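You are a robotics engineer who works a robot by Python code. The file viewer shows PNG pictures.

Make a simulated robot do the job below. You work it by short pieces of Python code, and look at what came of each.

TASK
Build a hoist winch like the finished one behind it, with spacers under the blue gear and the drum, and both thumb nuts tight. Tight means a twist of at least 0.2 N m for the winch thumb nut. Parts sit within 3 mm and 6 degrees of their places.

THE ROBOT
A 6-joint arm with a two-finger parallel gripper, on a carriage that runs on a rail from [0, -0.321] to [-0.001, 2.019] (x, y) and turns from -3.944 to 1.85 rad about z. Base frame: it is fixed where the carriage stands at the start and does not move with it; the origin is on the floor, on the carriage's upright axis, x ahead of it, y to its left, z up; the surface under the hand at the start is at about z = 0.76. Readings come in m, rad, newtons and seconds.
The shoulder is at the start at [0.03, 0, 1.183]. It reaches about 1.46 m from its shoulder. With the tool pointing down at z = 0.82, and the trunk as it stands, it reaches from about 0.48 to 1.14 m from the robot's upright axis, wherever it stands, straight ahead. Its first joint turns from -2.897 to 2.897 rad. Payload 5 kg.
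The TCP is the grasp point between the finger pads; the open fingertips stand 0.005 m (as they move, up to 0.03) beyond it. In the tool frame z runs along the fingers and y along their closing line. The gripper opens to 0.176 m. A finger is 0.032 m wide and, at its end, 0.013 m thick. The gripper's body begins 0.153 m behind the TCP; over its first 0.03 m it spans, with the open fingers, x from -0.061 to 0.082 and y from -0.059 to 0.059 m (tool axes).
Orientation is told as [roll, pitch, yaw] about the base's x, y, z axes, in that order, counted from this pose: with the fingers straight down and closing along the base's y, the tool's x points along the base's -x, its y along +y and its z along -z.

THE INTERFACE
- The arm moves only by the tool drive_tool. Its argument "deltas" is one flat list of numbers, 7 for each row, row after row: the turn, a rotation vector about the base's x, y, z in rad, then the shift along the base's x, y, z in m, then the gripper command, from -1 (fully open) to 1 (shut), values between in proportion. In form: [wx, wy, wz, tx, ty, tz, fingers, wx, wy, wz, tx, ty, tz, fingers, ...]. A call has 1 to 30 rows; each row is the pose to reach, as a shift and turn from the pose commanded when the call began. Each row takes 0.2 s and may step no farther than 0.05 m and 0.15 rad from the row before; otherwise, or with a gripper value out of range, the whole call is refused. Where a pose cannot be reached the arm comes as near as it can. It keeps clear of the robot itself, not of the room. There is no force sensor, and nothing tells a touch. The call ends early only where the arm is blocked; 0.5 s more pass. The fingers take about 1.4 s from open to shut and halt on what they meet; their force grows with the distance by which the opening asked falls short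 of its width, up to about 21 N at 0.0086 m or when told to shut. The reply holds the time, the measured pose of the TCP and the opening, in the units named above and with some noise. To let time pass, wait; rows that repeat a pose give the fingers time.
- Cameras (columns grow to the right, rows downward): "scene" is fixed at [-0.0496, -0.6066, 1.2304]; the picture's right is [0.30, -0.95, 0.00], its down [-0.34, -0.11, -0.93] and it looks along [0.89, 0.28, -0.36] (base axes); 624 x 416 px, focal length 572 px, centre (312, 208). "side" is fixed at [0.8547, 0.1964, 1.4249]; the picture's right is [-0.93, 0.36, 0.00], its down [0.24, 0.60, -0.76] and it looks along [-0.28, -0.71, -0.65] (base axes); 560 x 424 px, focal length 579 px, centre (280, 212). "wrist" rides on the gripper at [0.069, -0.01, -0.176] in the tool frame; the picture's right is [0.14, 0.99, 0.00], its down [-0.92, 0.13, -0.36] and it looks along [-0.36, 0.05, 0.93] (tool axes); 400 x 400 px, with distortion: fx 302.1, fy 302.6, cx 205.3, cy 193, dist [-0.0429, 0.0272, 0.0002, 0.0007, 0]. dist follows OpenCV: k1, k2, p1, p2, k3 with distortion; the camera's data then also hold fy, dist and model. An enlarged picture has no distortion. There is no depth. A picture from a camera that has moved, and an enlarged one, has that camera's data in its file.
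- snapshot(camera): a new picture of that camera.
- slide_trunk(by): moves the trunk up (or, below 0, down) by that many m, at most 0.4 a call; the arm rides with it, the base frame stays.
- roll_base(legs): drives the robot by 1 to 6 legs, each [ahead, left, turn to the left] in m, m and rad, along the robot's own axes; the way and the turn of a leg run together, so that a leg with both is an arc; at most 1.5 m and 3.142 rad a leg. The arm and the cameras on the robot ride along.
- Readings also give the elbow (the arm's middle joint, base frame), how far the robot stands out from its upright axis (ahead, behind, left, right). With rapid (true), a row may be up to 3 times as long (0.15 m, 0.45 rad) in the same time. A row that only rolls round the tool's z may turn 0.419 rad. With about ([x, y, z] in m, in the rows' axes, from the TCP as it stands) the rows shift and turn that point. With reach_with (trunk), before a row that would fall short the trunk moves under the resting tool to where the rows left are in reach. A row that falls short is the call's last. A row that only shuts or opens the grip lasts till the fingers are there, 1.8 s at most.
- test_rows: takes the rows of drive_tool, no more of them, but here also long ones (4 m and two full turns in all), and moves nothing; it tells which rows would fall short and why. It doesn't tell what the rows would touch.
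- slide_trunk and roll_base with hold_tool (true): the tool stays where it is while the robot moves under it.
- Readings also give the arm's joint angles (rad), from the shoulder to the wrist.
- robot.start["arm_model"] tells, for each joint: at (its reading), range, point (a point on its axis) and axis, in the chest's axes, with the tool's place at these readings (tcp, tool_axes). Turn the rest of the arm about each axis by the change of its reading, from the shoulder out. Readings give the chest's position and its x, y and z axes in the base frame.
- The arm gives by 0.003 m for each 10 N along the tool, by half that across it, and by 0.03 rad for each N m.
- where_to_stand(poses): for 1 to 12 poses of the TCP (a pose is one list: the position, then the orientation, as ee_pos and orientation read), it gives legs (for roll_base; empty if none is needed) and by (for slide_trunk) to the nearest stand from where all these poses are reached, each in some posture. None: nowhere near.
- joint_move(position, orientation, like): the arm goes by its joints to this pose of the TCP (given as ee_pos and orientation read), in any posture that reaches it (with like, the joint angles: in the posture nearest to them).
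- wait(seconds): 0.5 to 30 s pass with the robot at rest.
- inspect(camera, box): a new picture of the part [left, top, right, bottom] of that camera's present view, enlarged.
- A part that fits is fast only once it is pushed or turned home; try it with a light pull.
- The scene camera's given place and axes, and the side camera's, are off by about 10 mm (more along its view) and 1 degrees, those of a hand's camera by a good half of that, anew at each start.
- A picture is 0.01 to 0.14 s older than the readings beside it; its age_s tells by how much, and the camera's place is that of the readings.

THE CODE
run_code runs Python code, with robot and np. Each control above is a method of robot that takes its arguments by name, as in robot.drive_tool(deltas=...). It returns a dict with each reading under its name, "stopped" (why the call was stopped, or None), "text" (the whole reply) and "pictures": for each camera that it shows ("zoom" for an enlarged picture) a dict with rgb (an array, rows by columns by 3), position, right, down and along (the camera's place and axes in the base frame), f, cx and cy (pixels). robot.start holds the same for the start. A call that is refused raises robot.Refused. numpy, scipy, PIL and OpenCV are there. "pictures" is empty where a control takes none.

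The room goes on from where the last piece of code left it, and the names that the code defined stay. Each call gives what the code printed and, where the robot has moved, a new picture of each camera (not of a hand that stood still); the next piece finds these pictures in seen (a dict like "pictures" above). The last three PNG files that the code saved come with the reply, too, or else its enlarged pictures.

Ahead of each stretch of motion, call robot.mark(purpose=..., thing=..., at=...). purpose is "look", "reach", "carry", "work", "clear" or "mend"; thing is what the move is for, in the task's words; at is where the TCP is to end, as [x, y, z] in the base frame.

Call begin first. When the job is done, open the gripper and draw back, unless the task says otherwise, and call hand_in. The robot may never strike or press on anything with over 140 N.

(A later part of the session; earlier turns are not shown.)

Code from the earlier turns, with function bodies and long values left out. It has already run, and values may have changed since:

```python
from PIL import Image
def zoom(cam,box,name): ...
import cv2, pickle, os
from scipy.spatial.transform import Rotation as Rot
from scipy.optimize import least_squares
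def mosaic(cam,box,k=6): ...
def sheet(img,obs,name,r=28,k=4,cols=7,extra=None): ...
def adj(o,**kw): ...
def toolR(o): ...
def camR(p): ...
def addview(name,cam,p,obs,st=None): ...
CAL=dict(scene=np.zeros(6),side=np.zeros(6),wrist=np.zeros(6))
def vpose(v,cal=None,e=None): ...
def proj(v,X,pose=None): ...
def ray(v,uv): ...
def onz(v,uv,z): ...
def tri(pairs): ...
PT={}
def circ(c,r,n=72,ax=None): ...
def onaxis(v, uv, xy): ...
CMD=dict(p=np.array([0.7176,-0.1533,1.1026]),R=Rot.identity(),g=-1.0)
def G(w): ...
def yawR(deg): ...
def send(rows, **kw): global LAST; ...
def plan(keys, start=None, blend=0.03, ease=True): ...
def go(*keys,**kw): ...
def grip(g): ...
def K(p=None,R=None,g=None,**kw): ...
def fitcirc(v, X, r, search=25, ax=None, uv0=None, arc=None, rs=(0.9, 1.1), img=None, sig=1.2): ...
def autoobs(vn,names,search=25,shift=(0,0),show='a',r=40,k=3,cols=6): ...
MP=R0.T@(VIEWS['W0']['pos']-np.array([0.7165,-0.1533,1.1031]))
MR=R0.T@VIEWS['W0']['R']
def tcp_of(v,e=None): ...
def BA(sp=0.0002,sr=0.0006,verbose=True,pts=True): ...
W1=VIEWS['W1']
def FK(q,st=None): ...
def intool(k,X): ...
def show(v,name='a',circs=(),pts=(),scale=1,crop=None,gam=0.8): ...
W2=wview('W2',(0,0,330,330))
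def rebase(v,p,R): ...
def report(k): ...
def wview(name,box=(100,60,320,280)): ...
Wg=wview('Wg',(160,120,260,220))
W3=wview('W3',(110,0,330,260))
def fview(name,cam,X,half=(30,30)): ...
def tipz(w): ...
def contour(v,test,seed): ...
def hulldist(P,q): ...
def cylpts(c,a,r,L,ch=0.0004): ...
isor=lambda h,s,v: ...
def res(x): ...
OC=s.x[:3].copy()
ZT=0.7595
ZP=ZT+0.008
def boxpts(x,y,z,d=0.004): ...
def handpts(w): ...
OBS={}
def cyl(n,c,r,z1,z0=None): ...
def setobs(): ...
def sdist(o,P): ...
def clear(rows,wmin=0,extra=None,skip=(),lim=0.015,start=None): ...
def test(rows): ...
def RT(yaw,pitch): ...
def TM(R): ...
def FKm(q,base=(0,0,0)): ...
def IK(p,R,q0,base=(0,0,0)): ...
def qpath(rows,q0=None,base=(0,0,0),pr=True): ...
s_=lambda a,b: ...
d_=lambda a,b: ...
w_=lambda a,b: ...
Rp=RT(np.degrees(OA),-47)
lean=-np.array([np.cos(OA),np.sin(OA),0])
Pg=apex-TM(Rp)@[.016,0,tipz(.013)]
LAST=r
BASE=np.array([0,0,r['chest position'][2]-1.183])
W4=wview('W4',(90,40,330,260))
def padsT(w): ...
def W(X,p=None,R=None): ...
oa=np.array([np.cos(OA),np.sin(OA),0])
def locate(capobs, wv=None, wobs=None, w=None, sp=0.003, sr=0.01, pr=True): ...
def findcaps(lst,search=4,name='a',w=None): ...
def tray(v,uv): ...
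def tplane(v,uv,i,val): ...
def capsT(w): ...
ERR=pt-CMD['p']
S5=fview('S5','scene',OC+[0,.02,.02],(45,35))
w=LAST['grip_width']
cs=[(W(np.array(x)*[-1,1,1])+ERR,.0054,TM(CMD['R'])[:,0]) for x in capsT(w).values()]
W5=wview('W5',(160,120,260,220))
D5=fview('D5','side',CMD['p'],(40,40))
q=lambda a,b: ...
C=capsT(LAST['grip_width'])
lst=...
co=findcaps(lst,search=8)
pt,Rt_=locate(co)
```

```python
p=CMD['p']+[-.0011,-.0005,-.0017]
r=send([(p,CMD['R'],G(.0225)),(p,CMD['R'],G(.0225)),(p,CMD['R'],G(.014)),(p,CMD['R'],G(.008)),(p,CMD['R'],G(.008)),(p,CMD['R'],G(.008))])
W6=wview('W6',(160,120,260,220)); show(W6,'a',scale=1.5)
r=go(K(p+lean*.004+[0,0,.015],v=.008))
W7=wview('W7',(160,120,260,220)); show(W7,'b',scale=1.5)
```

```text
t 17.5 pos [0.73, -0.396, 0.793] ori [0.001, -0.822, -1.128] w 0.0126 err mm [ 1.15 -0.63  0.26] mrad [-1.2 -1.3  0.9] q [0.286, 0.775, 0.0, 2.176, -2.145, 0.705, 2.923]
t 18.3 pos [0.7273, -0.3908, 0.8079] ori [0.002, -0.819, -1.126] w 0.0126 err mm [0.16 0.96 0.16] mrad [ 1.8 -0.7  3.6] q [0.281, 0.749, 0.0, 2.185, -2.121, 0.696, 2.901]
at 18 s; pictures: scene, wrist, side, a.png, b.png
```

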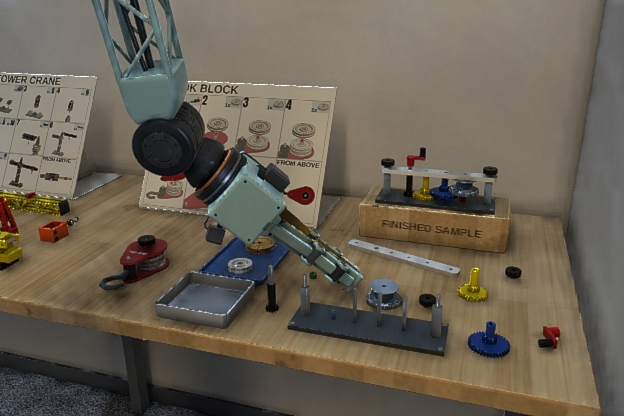

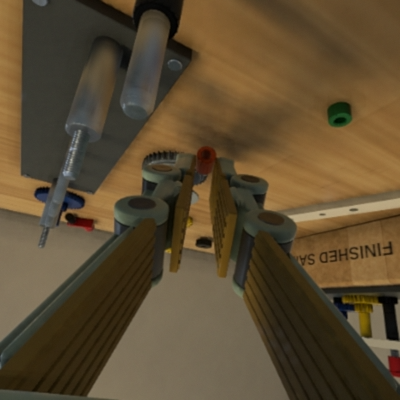

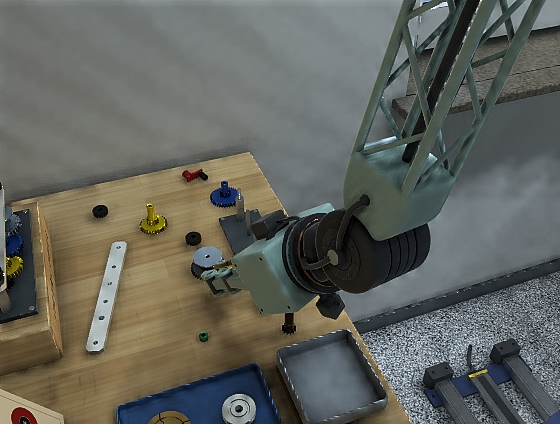

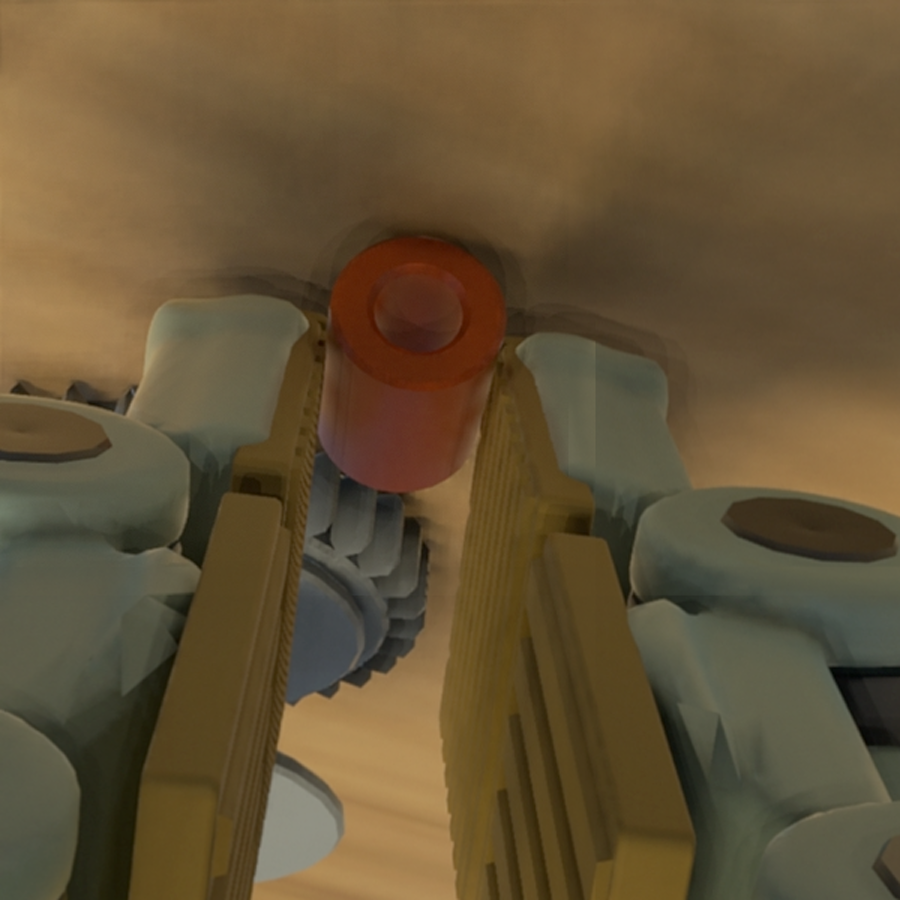

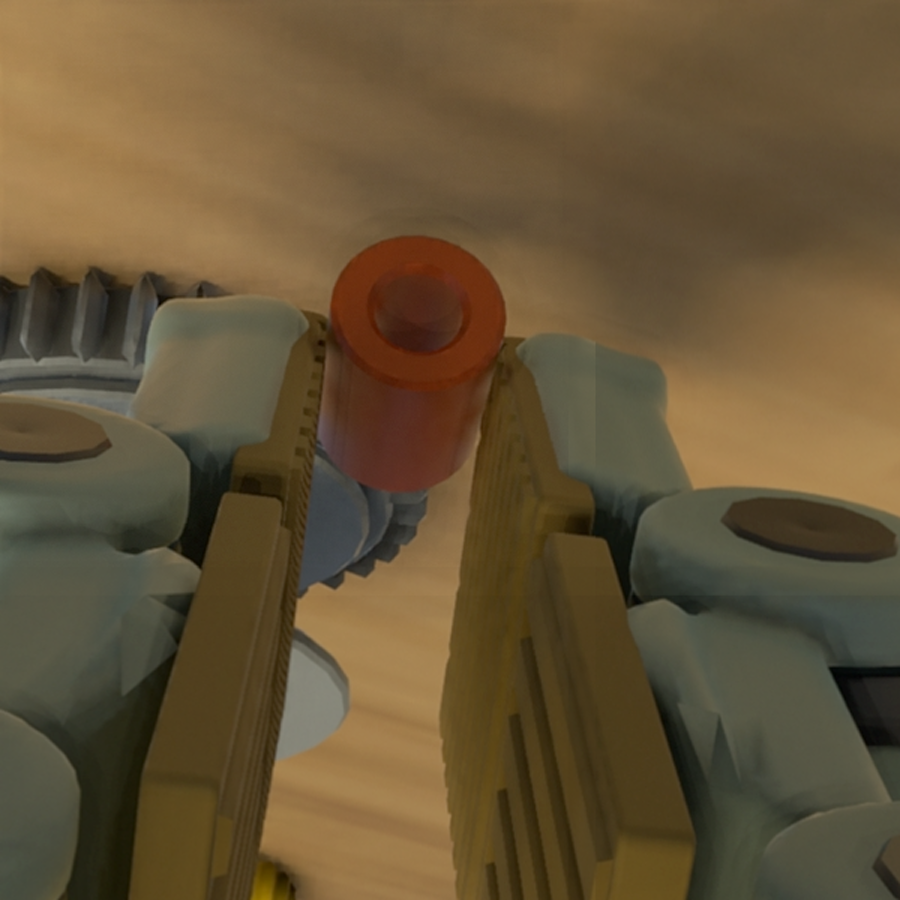

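```python
def tproj(v,X):
    c=CAL['wrist']; return proj(v,X,(MP+MR@c[:3],MR@Rot.from_rotvec(c[3:]).as_matrix()))
def tshow(v,name,curves,scale=1.5,gam=.7):
    im=(255*(v['rgb']/255.)**gam).astype(np.uint8); im=cv2.resize(im,None,fx=scale,fy=scale,interpolation=cv2.INTER_CUBIC)
    for c in curves:
        for q in (tproj(v,c)+.5)*scale-.5: cv2.circle(im,(int(round(q[0])),int(round(q[1]))),1,(0,255,255),-1)
    Image.fromarray(im).save(name+'.png')
isor2=lambda h,s,v:((h<12)|(h>172))&(s>110)&(v>35)
c1=contour(W7,isor2,(275,260))
def res(x):
    P=cylpts(x[:3],[np.cos(x[3]),0,np.sin(x[3])],.00645,.018); return np.concatenate([hulldist(tproj(W7,P),c1)+.5,[(x[2]-.0249)/.0002]])
a0=TM(Rp).T@oa; print(a0,np.degrees(np.arctan2(a0[2],a0[0])))
s=least_squares(res,[.0125,0,.025,np.arctan2(a0[2],a0[0])],x_scale=[.001,.001,.001,.1],loss='soft_l1'); print(s.x,np.degrees(s.x[3]),np.median(np.abs(s.fun)))
Hc=s.x[:3].copy(); Ha=np.array([np.cos(s.x[3]),0,np.sin(s.x[3])])
tshow(W7,'a',[circ(Hc-Ha*.009,.0061,48,Ha),circ(Hc+Ha*.0086,.0065,48,Ha),circ(Hc-Ha*.009,.0037,48,Ha)])
Rq=RT(0,43); print(TM(Rq)@Ha)
Pq=PT['p3']+[0,0,.018]-TM(Rq)@Hc
rows=plan([K(CMD['p']+[0,0,.065],v=.03),K(Pq+[0,0,.025],Rq,w=.1,b=.015),K(Pq,v=.012)])
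clear(rows,wmin=.0126,extra=cylpts(Hc,Ha,.0065,.018),lim=.03); Q=qpath(rows,base=BASE); test(rows); print(Q.round(2))
```

```text
[-0.682   0.      0.7314] 133.00000000000003
[0.0092 0.0009 0.0417 2.5075] 143.67186012657763 2.068132601592249
[ 0.1852  0.     -0.9827]
24 rows; clearance mm {'p2': (25.3, 16), 'p3': (8.1, 23), 'postL': (28.4, 0), 'postLt': (18.5, 0), 'postRt': (28.1, 23), 'drum': (9.4, 0), 'drumg': (7.8, 0), 'table': (10.0, 0)}
end [ 0.52  1.07  0.    1.05 -0.35  1.7  -0.44] min [ 0.28  0.6   0.    1.05 -2.09  0.39 -0.45] max [ 0.52  1.07  0.    2.18 -0.27  1.72  2.86] step 0.38
every row is in reach
[[ 0.28  0.72  0.    2.18 -2.09  0.68  2.86]
 [ 0.28  0.68  0.    2.18 -2.04  0.66  2.79]
 [ 0.3   0.65  0.    2.17 -1.99  0.61  2.7 ]
 [ 0.33  0.62  0.    2.14 -1.87  0.52  2.49]
 [ 0.35  0.61  0.    2.1  -1.69  0.45  2.22]
 [ 0.38  0.6   0.    2.05 -1.44  0.4   1.88]
 [ 0.4   0.6   0.    2.   -1.14  0.39  1.5 ]
 [ 0.42  0.61  0.    1.95 -0.87  0.42  1.15]
 [ 0.44  0.62  0.    1.89 -0.66  0.49  0.86]
 [ 0.46  0.64  0.    1.83 -0.51  0.57  0.64]
 [ 0.47  0.66  0.    1.77 -0.41  0.67  0.47]
 [ 0.49  0.68  0.    1.7  -0.35  0.77  0.33]
 [ 0.5   0.71  0.    1.63 -0.31  0.87  0.22]
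 [ 0.5   0.74  0.    1.56 -0.28  0.98  0.12]
 [ 0.51  0.78  0.    1.49 -0.27  1.09  0.03]
 [ 0.51  0.82  0.    1.42 -0.27  1.19 -0.05]
 [ 0.52  0.86  0.    1.35 -0.27  1.3  -0.12]
 [ 0.52  0.9   0.    1.28 -0.28  1.4  -0.2 ]
 [ 0.52  0.94  0.    1.21 -0.29  1.5  -0.27]
 [ 0.52  0.98  0.    1.14 -0.31  1.6  -0.34]
 [ 0.52  1.03  0.    1.07 -0.34  1.69 -0.42]
 [ 0.52  1.05  0.    1.05 -0.35  1.72 -0.45]
 [ 0.52  1.06  0.    1.05 -0.35  1.7  -0.44]
 [ 0.52  1.07  0.    1.05 -0.35  1.7  -0.44]]
at 18 s; pictures: scene, wrist, side, a.png
```

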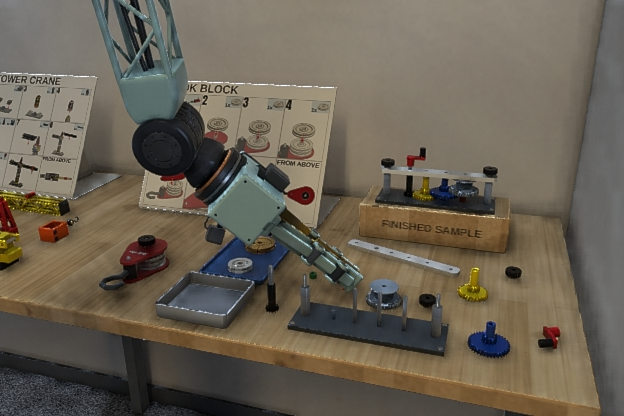

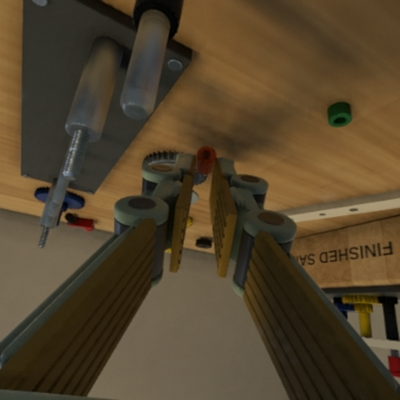

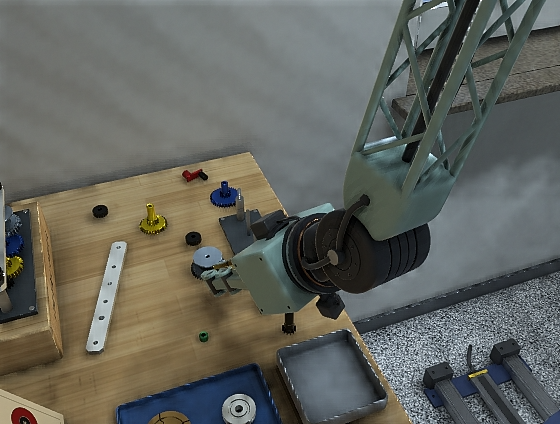

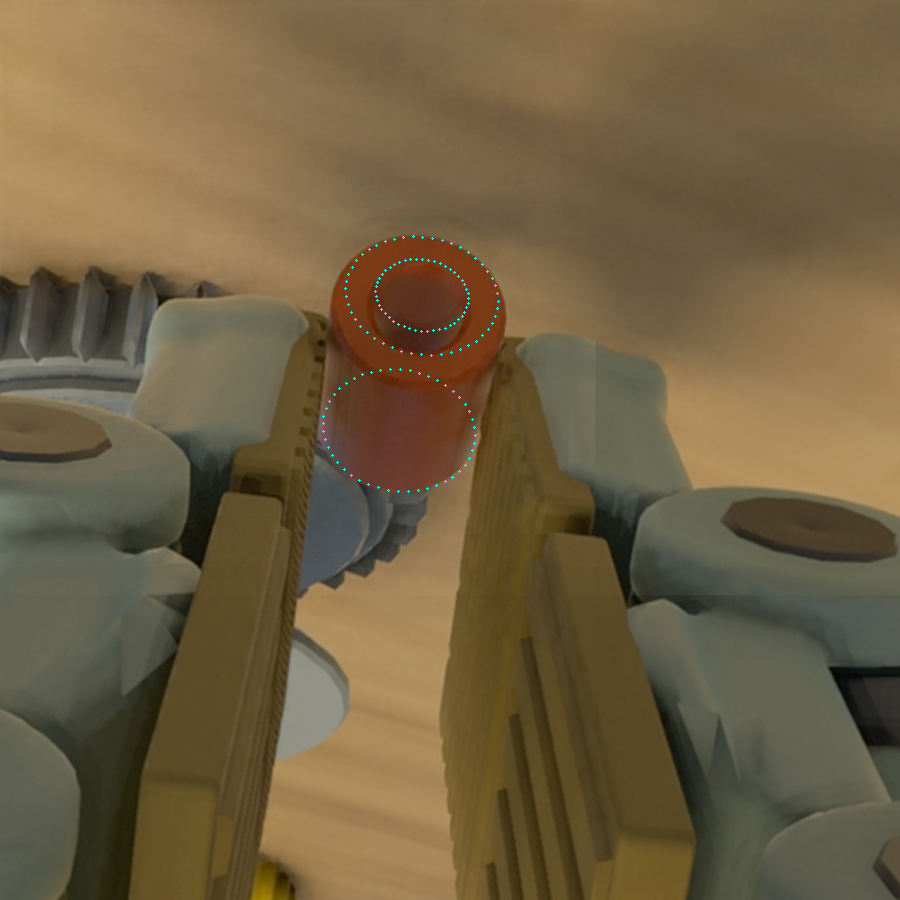

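```python
Ha=a0.copy(); top=tplane(W7,((418+.5)/1.5-.5,(310+.5)/1.5-.5),2,.0249-.009*Ha[2]); Hc=top+Ha*.009; print(Hc)
tshow(W7,'a',[circ(Hc-Ha*.009,.0061,48,Ha),circ(Hc+Ha*.0086,.0065,48,Ha),circ(Hc-Ha*.009,.0037,48,Ha)])
```

```text
[0.0133 0.0001 0.0249]
at 18 s; pictures: a.png
```

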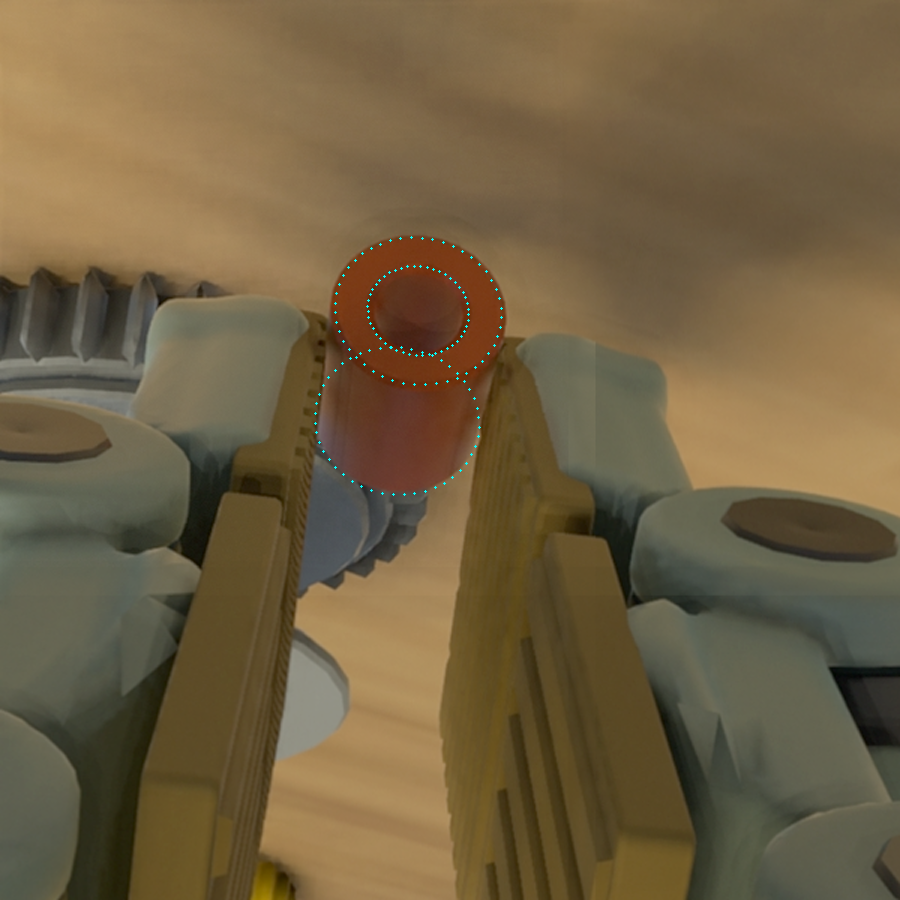

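```python
Pq=PT['p3']+[0,0,.017]-TM(Rq)@Hc
robot.mark(purpose='carry',thing='orange spacer (under the drum)',at=[float(x) for x in Pq-[0,0,.048]])
rows=plan([K(CMD['p']+[0,0,.065],v=.03),K(Pq+[0,0,.025],Rq,w=.11,b=.015),K(Pq,v=.01)])
clear(rows,wmin=.0126,extra=cylpts(Hc,Ha,.0065,.018))
r=send(rows)
```

```text
23 rows; clearance mm {'p3': (8.6, 22)}
t 23.3 pos [0.6773, -0.5001, 0.8483] ori [0.0, 0.748, -0.001] w 0.0126 err mm [-0.09  1.27 -1.21] mrad [-0.  -2.5 -1. ] q [0.52, 1.066, 0.0, 1.089, -0.346, 1.66, -0.428]
at 23 s; pictures: scene, wrist, side
```

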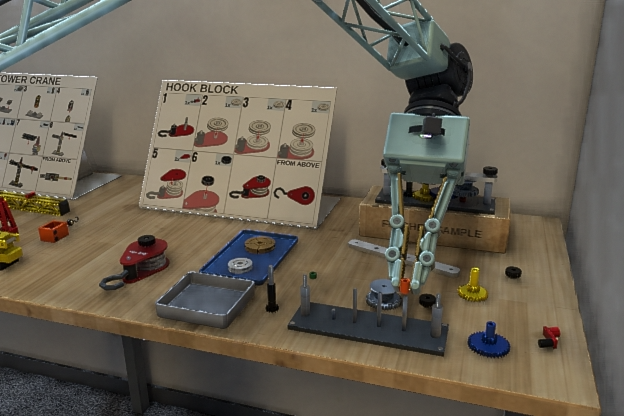

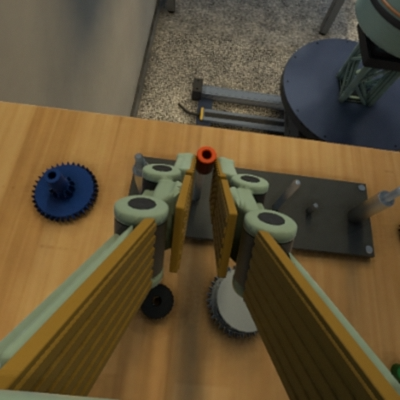

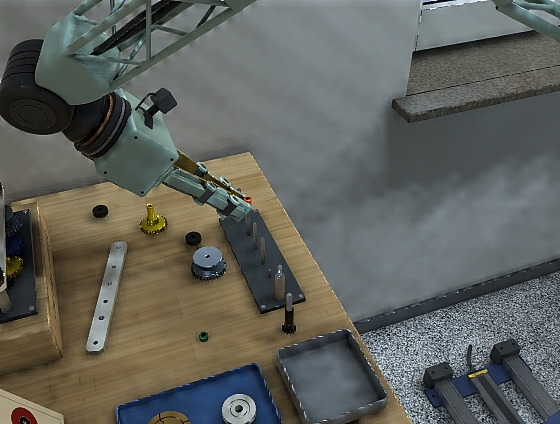

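```python
W8=wview('W8',(150,110,270,260))
cv=[circ(Hc-Ha*.009,.0061,48,Ha),circ(Hc+Ha*.0086,.0065,48,Ha),circ(Hc-Ha*.009,.0037,48,Ha)]
tshow(W8,'a',cv,scale=1.3)
S8=fview('S8','scene',PT['p3']+[0,0,.035],(35,45)); D8=fview('D8','side',PT['p3']+[0.02,0,.03],(45,45))
w=LAST['grip_width']; cs=[(W(np.array(x)*[s,1,1]),.0054,TM(CMD['R'])[:,0]) for x in capsT(w).values() for s in (1,)]+[(W(Hc-Ha*.009),.0061),(W(Hc+Ha*.009),.0065),(PT['p3'],.0016)]
show(S8,'b',circs=cs,scale=2); show(D8,'c',circs=cs,scale=2)
```

```text
at 23 s; pictures: a.png, b.png, c.png
```

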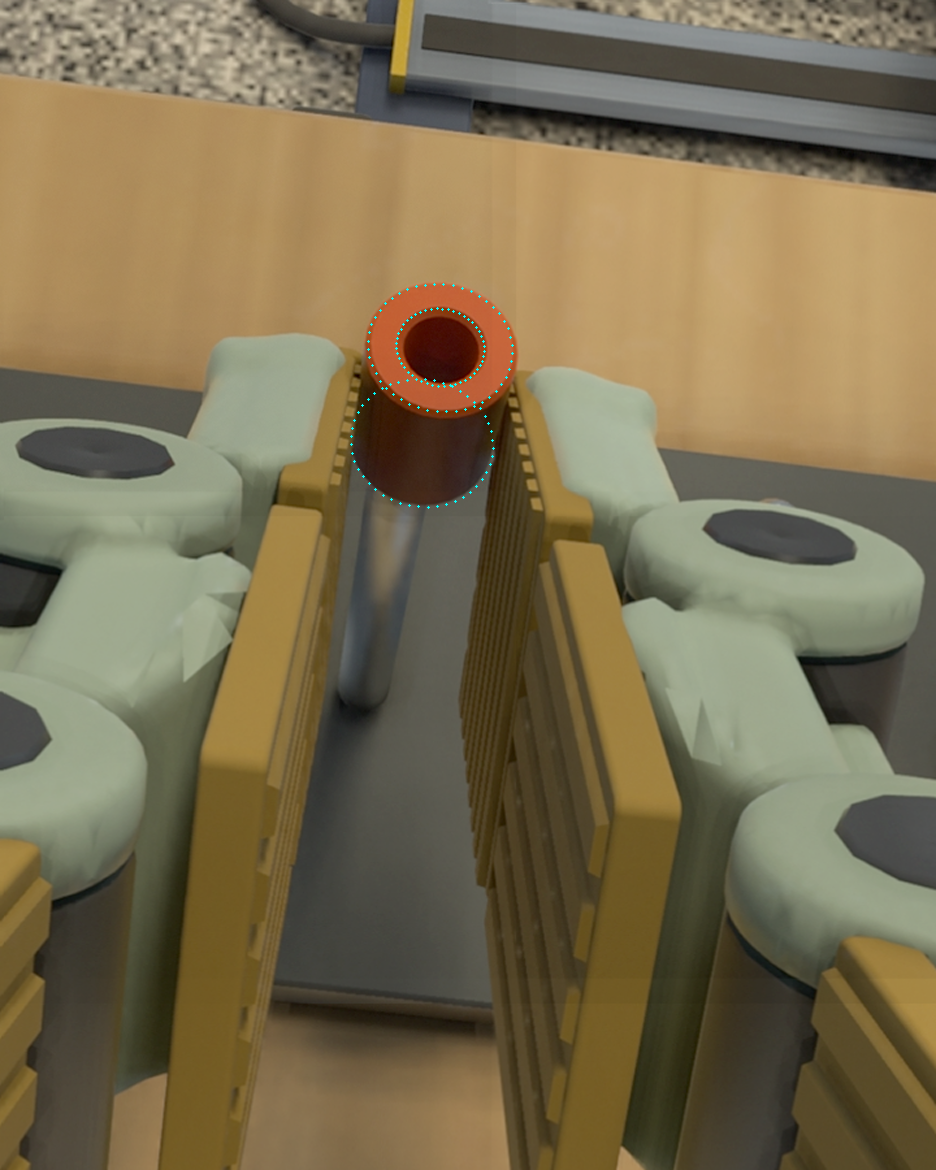

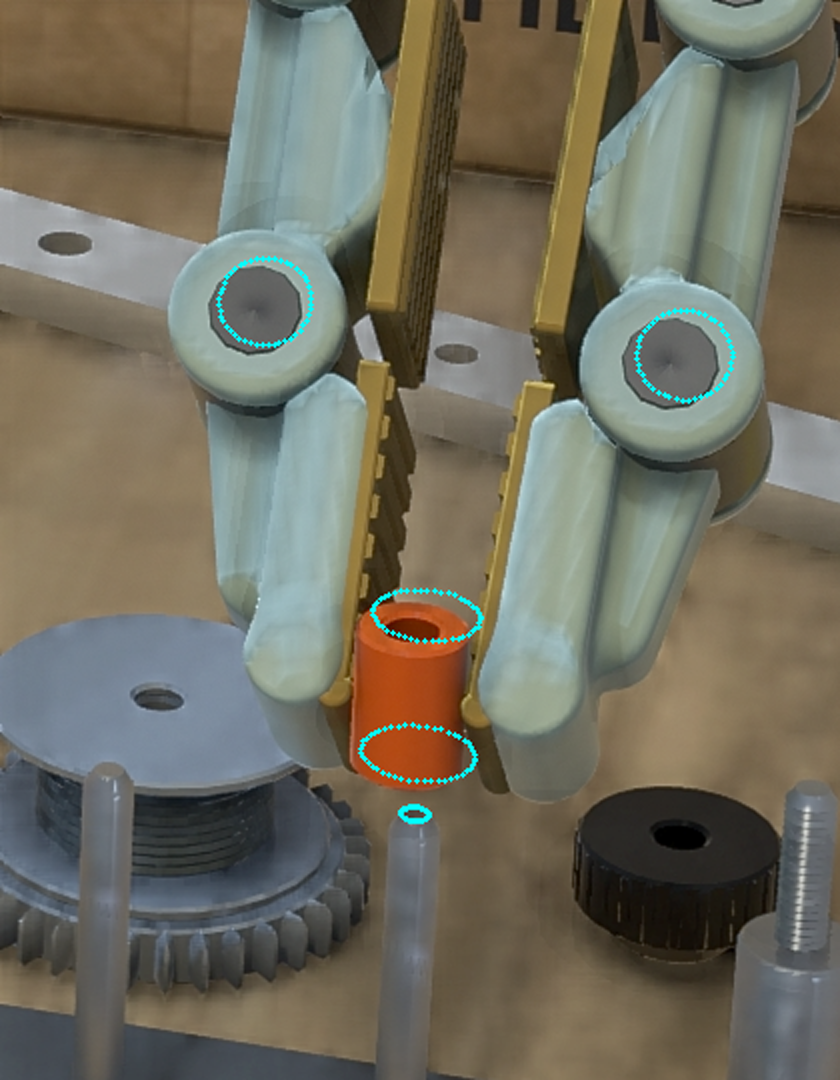

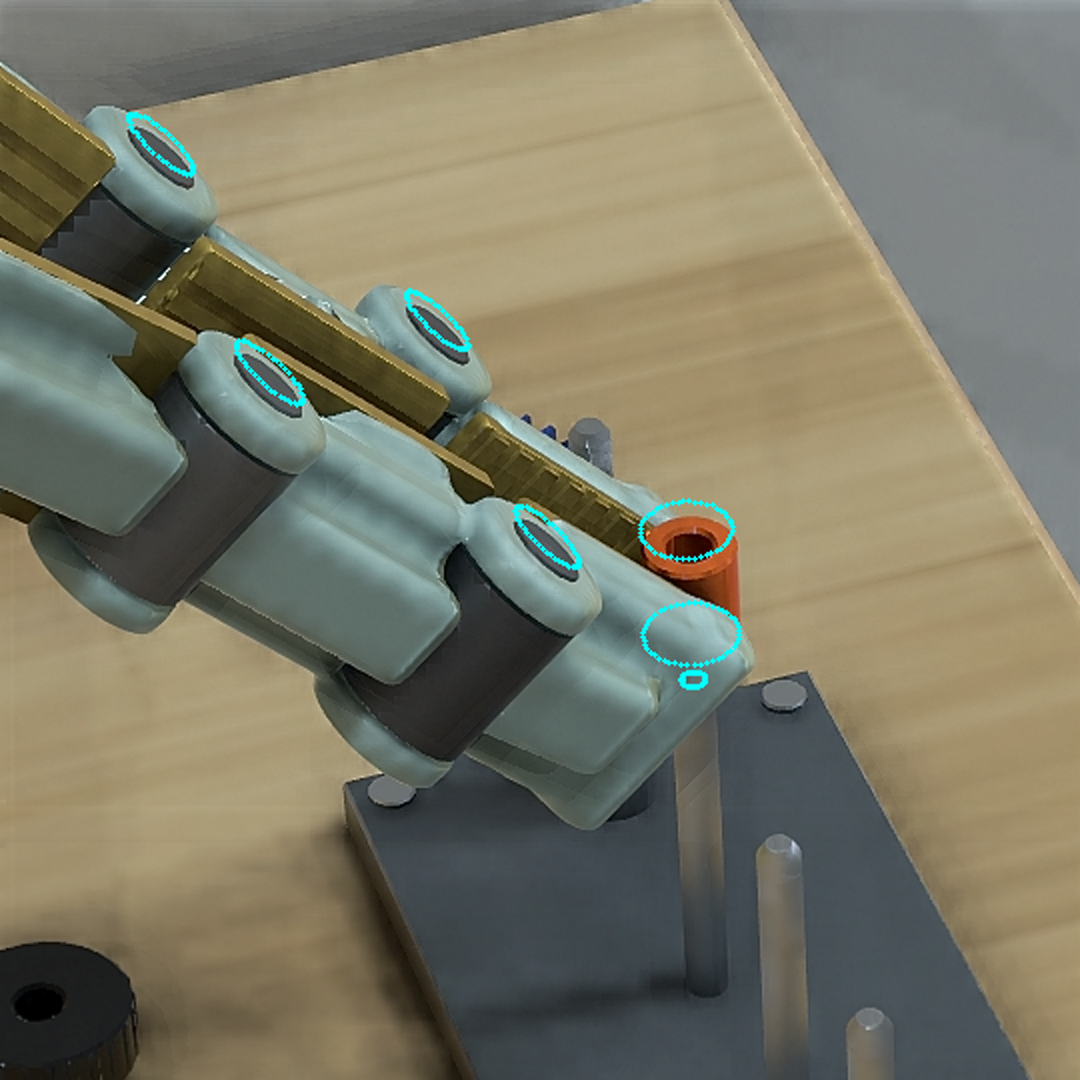

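```python
q=lambda a,b:(np.array([a,b])+.5)/2-.5
X=tri([(S8,q(413,627)),(D8,q(690,544))]); print('top',X,'off',(X-PT['p3'])*1000,proj(S8,X)-q(413,627))
co=findcaps([(S8,'cPL',1,q(255,310)),(S8,'cML',1,q(670,363)),(D8,'cPL',1,q(548,552)),(D8,'cML',1,q(437,333)),(D8,'cPU',1,q(269,385)),(D8,'cMU',1,q(161,157))])
pt,Rt_=locate(co); print((W(Hc-Ha*.009,pt,Rt_)-PT['p3'])*1000,(W(Hc+Ha*.009,pt,Rt_)-PT['p3'])*1000, W(padsT(.0126),pt,Rt_)[:,2]-ZP)
```

```text
top [ 0.6505 -0.5     0.8478] off [-0.1314  1.3037 24.3931] [ 0.3593 -0.3139]
true-cmd mm [ 0.48  1.31 -1.37] mrad [ 1.9 -0.9 -3.4] dw -0.3 sd [0.17 0.14 0.1  3.11 3.25 2.83 0.2 ] res [ 1.  -1.8  1.2 -0.6  0.4  0.8  0.5  0.8  0.2  0.3  0.7  0.7]
[ 0.4795  1.4043 24.6033] [0.4949 1.4384 6.6033] [0.0492 0.0493 0.071  0.0711]
at 23 s; pictures: a.png
```

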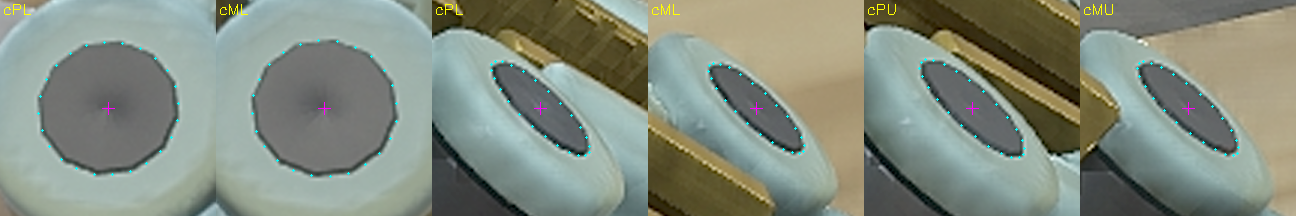

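```python
p=CMD['p']+[0,-.0013,0]
r=go(K(p-[0,0,.003],v=.003,b=0.001),K(p-[0,0,.020],v=.005))
S9=fview('S9','scene',PT['p3']+[0,0,.0],(25,35)); show(S9,'a',scale=2)
W9=wview('W9',(170,130,240,200)); tshow(W9,'b',cv,scale=1.5)
```

```text
t 24.8 pos [0.6777, -0.5019, 0.8294] ori [0.0, 0.748, -0.004] w 0.0126 err mm [ 0.31  0.77 -0.11] mrad [-0.  -2.5 -4. ] q [0.522, 1.084, 0.0, 1.091, -0.346, 1.639, -0.422]
at 25 s; pictures: scene, wrist, side, a.png, b.png
```

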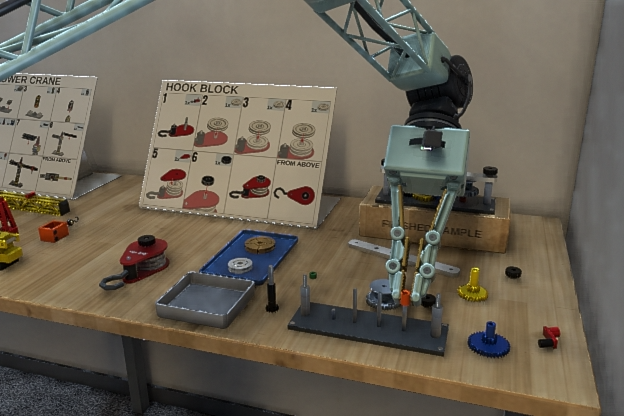

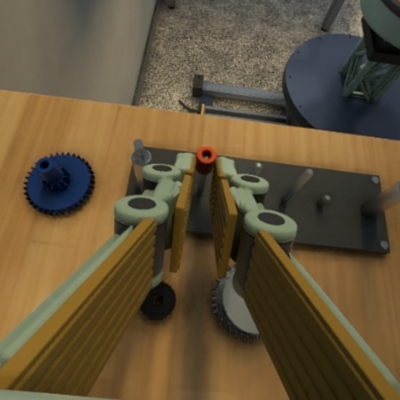

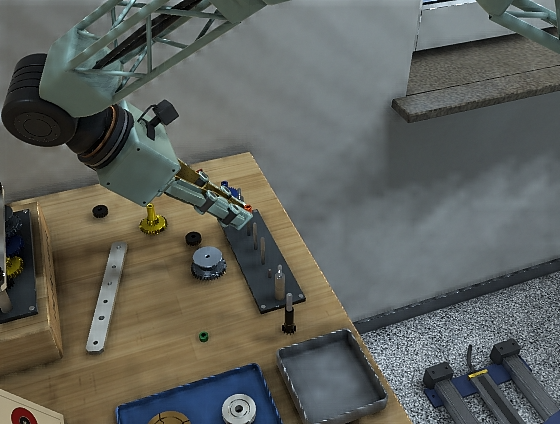

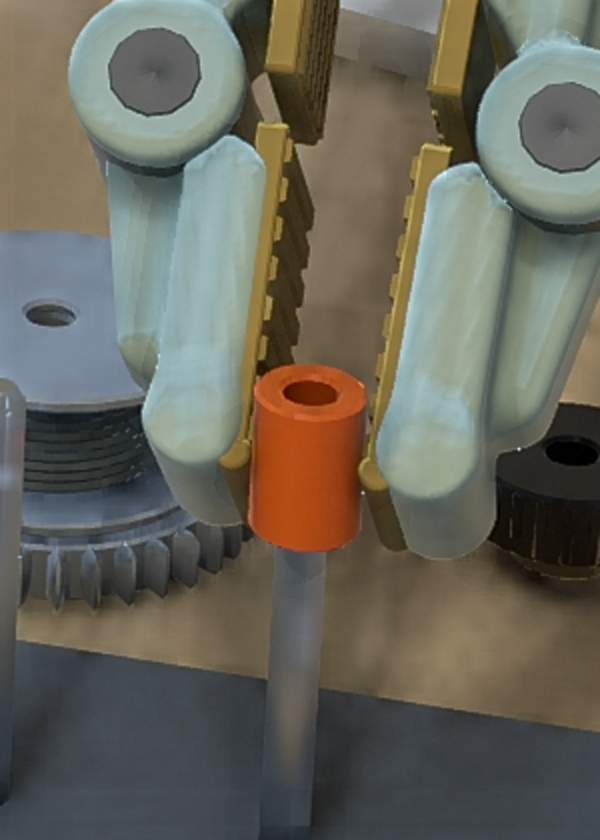

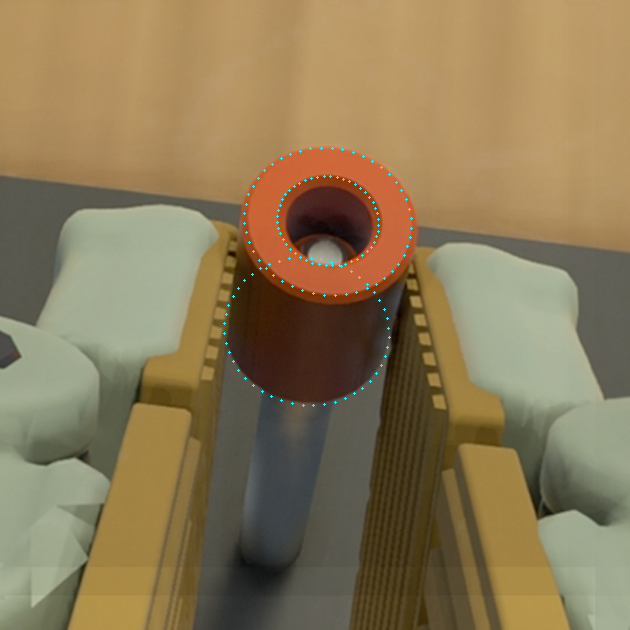

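```python
p=CMD['p']-[0,0,.0255]
rows=plan([K(p,v=.009)]); clear(rows,wmin=.0126); r=send(rows)
robot.mark(purpose='clear',thing='orange spacer',at=[float(x) for x in p+[.025,0,.04]])
r=grip(G(.024))
g=PT['green']
rows=plan([K(p+[.028,0,.045],v=.025,b=.02),K([g[0],g[1],0.86],yawR(-90),G(.026),b=.025),K([g[0],g[1],ZT+.009+.008+tipz(.026)],v=.018)])
clear(rows); qpath(rows,base=BASE)
robot.mark(purpose='reach',thing='green spacer',at=[float(g[0]),float(g[1]),ZT+.030])
r=send(rows)
```

```text
4 rows; clearance mm {'p2': (14.7, 1), 'p3': (1.9, 0), 'postR': (14.6, 2), 'plate': (5.1, 3), 'table': (13.1, 3)}
t 26.0 pos [0.6772, -0.5019, 0.8036] ori [-0.001, 0.747, -0.004] w 0.0126 err mm [-0.19  0.77 -0.41] mrad [-0.7 -3.5 -3.3] q [0.522, 1.11, 0.0, 1.091, -0.346, 1.616, -0.412]
t 26.8 pos [0.6772, -0.5019, 0.8037] ori [-0.001, 0.746, -0.002] w 0.0243 err mm [-0.19  0.77 -0.31] mrad [-0.7 -4.5 -1.3] q [0.522, 1.108, 0.0, 1.093, -0.344, 1.613, -0.412]
19 rows; clearance mm {'p2': (9.2, 0), 'p3': (7.6, 0), 'postR': (11.2, 0), 'green': (10.3, 18), 'plate': (7.7, 0)}
end [0.41 0.77 0.   1.69 0.   0.68 1.16] min [ 0.41  0.72  0.    0.99 -0.35  0.68 -0.43] max [0.52 1.11 0.   1.69 0.03 1.71 1.16] step 0.15
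t 31.2 pos [0.7756, -0.3251, 0.8047] ori [0.001, 0.0, -1.568] w 0.0261 err mm [-1.11  0.18 -0.96] mrad [ 0.  -1.   2.8] q [0.41, 0.77, 0.0, 1.693, 0.002, 0.682, 1.154]
at 31 s; pictures: scene, wrist, side
```

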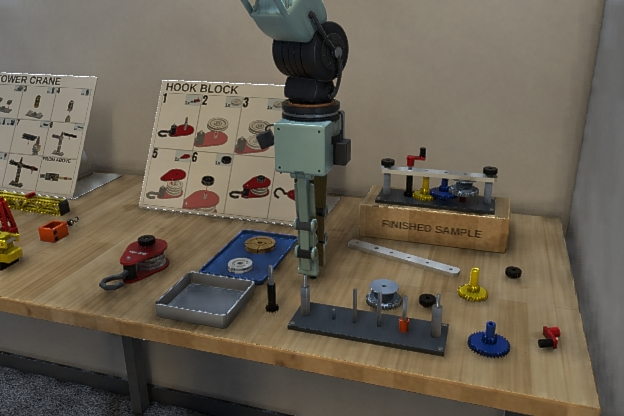

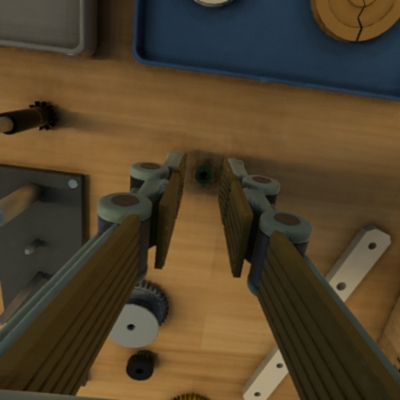

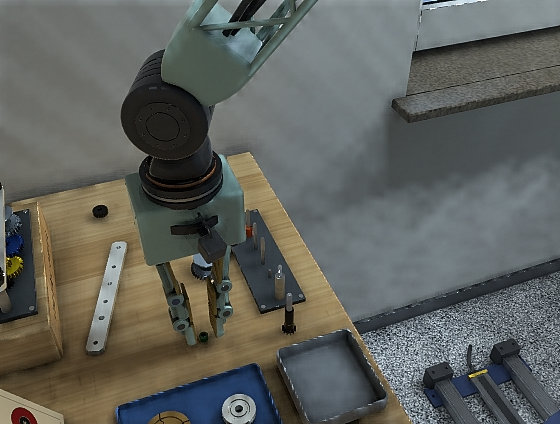

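```python
def autoloc(X=None,views=('scene','side'),name='c',search=9,w=None,pr=True,sides=None):
    # true pose of the TCP from the finger joints' caps in the fixed cameras
    C=capsT(LAST['grip_width'] if w is None else w); lst=[]; out={}
    for cam in views:
        v=fview('t'+cam,cam,W([0,0,-.03]),(45,55)); out[cam]=v; pos,_=vpose(v)
        d=(pos-CMD['p'])@TM(CMD['R']); d/=np.linalg.norm(d)
        if abs(d[0])<0.15: continue
        s=1 if d[0]>0 else -1
        for n in C:
            if abs(d[0])<0.45 and (n[1]=='P')!=(d[1]>0) and d[2]>-0.5: continue
            lst.append((v,n,s,proj(v,W(np.array(C[n])*[s,1,1]))))
    co=findcaps(lst,search=search,name=name,w=w); return co,out
co,fv=autoloc(); pt,Rt_=locate(co)
W10=wview('W10',(160,110,260,210)); show(W10,'a',circs=[(PT['green'],.0064)],scale=1.5)
uv,rr,sc,E=fitcirc(W10,PT['green'],.0037,20); print('green in tool',tplane(W10,uv,2,(PT['green']-pt)@TM(Rt_)[:,2]),(PT['green']-pt)@TM(Rt_))
show(fview('t','scene',PT['p3']-[0,0,.03],(35,28)),'b',scale=2)
```

```text
true-cmd mm [-0.68  1.49 -0.09] mrad [ 5.1  3.  -1.7] dw -0.24 sd [0.17 0.2  0.13 2.82 2.51 2.94 0.14] res [ 1.8 -0.6  0.6 -0.8 -0.1 -0.4 -0.1 -0.2  0.3  1.1  1.5  1.2]
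green in tool [-0.0014  0.0007  0.0374] [-0.0017  0.0008  0.0374]
at 31 s; pictures: c.png, a.png, b.png
```

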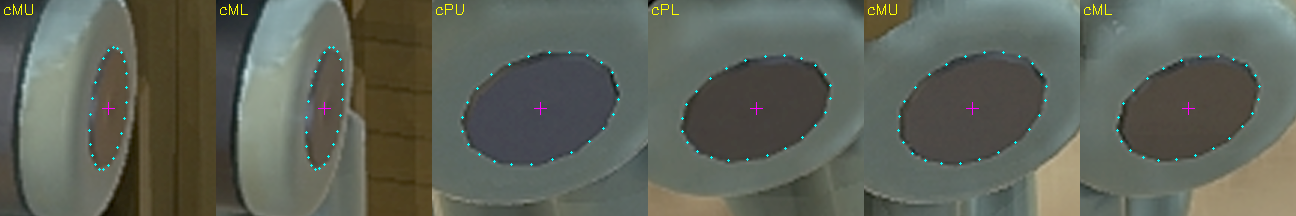

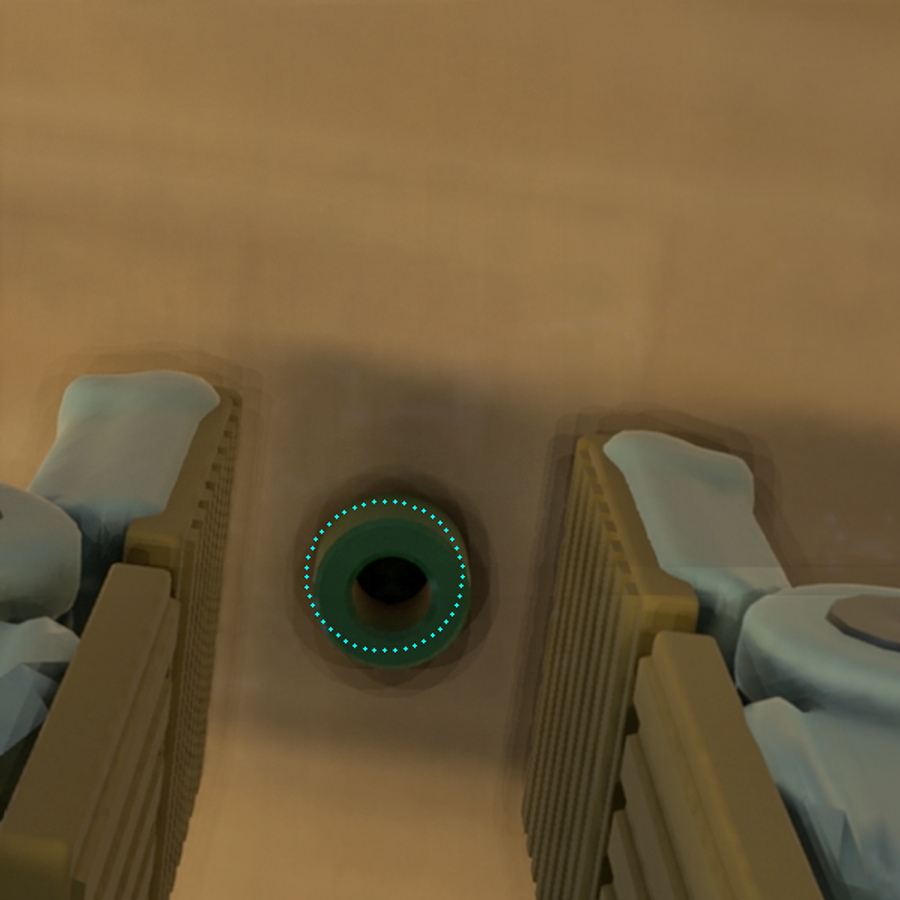

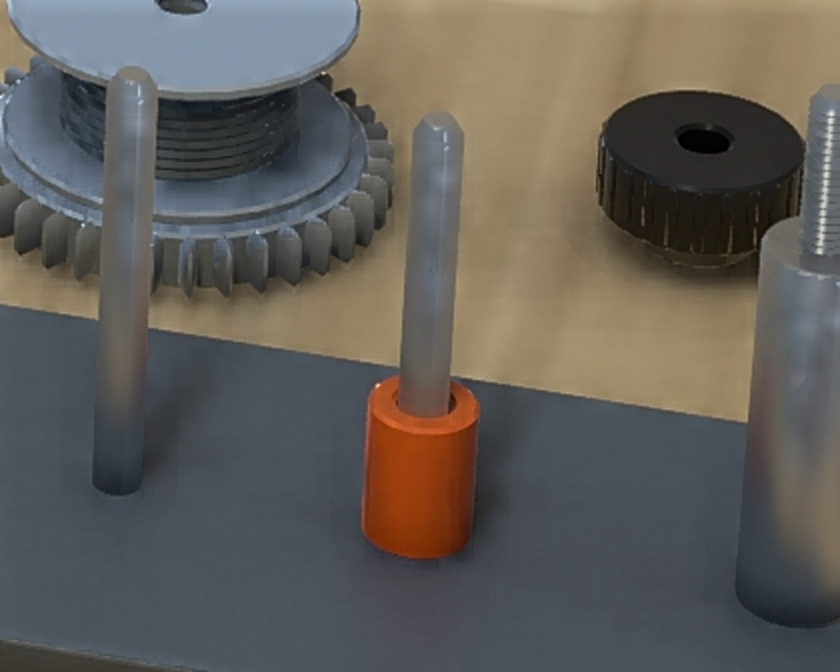

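```python
def close_on(width,short=.0048,n=3):
    p,R=CMD['p'].copy(),CMD['R']; return send([(p,R,G(width-short))]*1) if n==1 else send([(p,R,G(width+.001))]+[(p,R,G(width-short))]*n)
def close_on(width,short=.0048):
    return grip(G(width-short))
cyl('orange',PT['p3'],.0065,ZP+.018)
ERR=np.array([-.0007,.0014,-.0001])
r=go(K(np.array([g[0],g[1],ZT+.0305])-ERR,v=.008))
r=close_on(.0128)
Wg=wview('Wg',(170,130,240,200)); uv,rr,sc,E=fitcirc(Wg,W([0,0,.0215]),.0037,20); Htop=tplane(Wg,uv,2,.0215); print(Htop,rr,sc)
tshow(Wg,'a',[circ(Htop,.0061,48),circ(Htop,.0037,48)],scale=2)
if LAST['grip_width']>.011:
    OBS.pop('green'); p2=PT['p2']; c=CMD['p'].copy()
    robot.mark(purpose='carry',thing='green spacer (under the blue gear)',at=[float(p2[0]),float(p2[1]),ZP+.0305])
    tgt=p2+[0,0,.007+.0305]-TM(CMD['R'])@(Htop*[1,1,0])-ERR
    rows=plan([K([c[0],c[1],.865],v=.03,b=.035),K(tgt+[0,0,.024],b=.018),K(tgt,v=.01)]); clear(rows,wmin=.0128,extra=circ([0,0,.0305],.0065))
    r=send(rows)
```

```text
t 32.1 pos [0.7774, -0.3267, 0.7888] ori [0.001, 0.001, -1.568] w 0.0261 err mm [-0.01 -0.02 -1.3 ] mrad [ 1.  -1.   2.8] q [0.412, 0.787, 0.0, 1.693, 0.003, 0.665, 1.154]
t 32.8 pos [0.7774, -0.3267, 0.7887] ori [0.001, 0.001, -1.568] w 0.0132 err mm [-0.01 -0.02 -1.4 ] mrad [ 1.  -1.   2.8] q [0.412, 0.787, 0.0, 1.693, 0.003, 0.663, 1.154]
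[-0.0001  0.0002  0.0215] 0.003256 0.8047987404905466
11 rows; clearance mm {'p2': (7.4, 10), 'table': (4.6, 0)}
t 35.4 pos [0.6513, -0.4669, 0.8615] ori [0.001, 0.0, -1.568] w 0.0132 err mm [ 0.03 -0.17  0.55] mrad [ 0.  -1.   2.8] q [0.644, 0.67, 0.0, 1.763, 0.0, 0.714, 0.922]
at 35 s; pictures: scene, wrist, side, a.png
```

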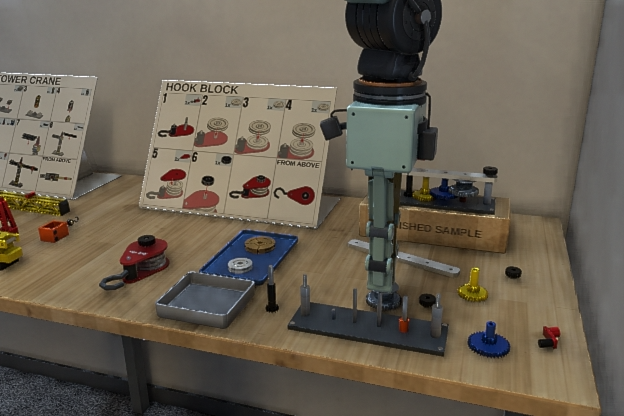

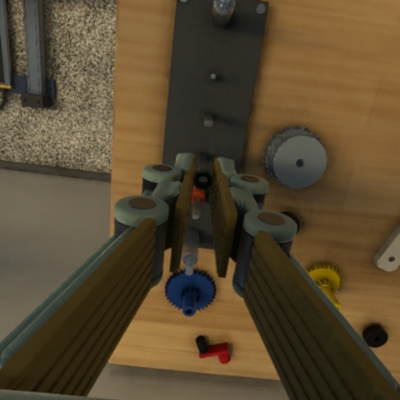

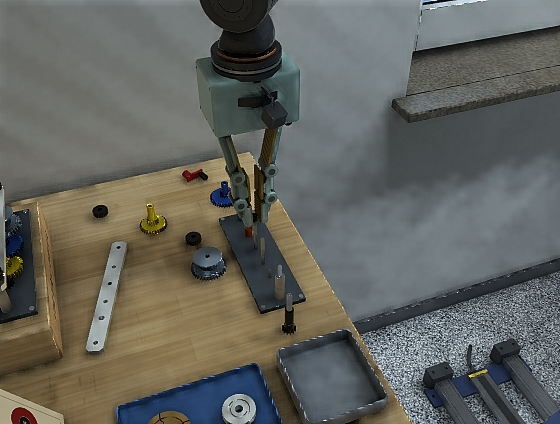

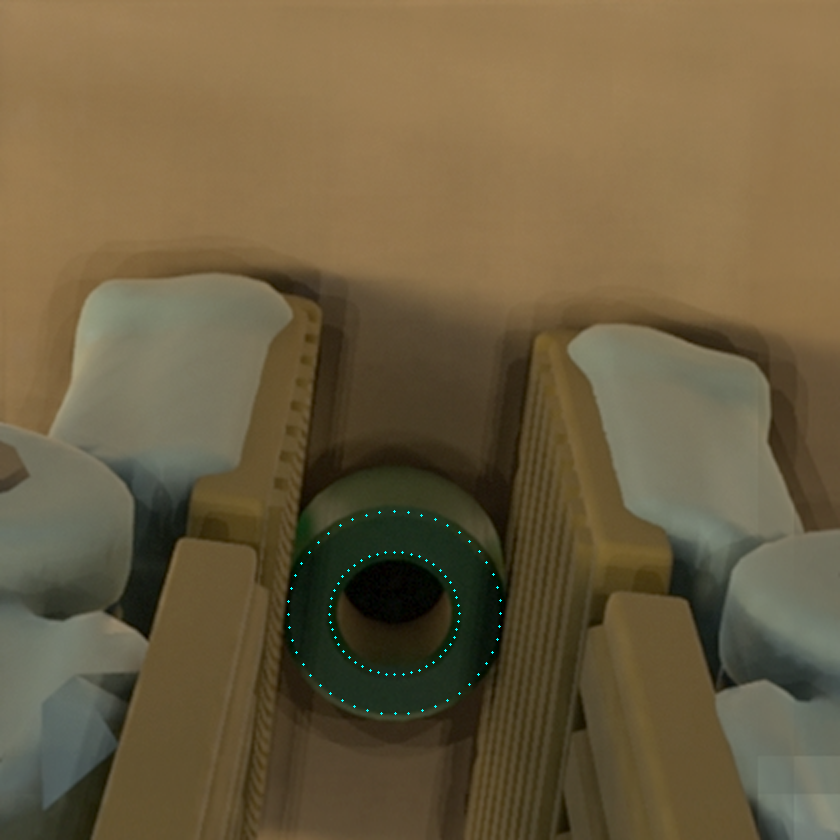

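```python
co,fv=autoloc(); pt,Rt_=locate(co)
W11=wview('W11',(165,110,245,210)); uv,rr,sc,E=fitcirc(W11,W(Htop),.0037,10); Htop=tplane(W11,uv,2,.0215); print(Htop,rr,sc)
cv=[circ(Htop,.0061,48),circ(Htop,.0037,48)]+[circ((PT['p2']-[0,0,d]-pt)@TM(Rt_),.003,32) for d in (.003,.056)]
tshow(W11,'a',cv,scale=2)
print('offset mm',(W(Htop+[0,0,.009],pt,Rt_)-PT['p2'])*1000)
show(fview('t','side',PT['p2']+[0,0,.01],(25,25)),'b',circs=[(W(Htop,pt,Rt_),.0061),(PT['p2'],.0016)],scale=2.5)
```

```text
true-cmd mm [ 0.72  0.77 -0.04] mrad [14.4  0.6 -0.7] dw -1.01 sd [0.22 0.23 0.13 3.2  3.05 4.25 0.17] res [  0.3 -17.5   0.9   1.4  -0.   -1.4  -0.1   0.7   0.3   0.4   0.8   2.3]
[-0.0001  0.0002  0.0215] 0.003280666666666667 1.2821747050961951
offset mm [ 1.3853 -0.1742  7.0589]
at 35 s; pictures: c.png, a.png, b.png
```

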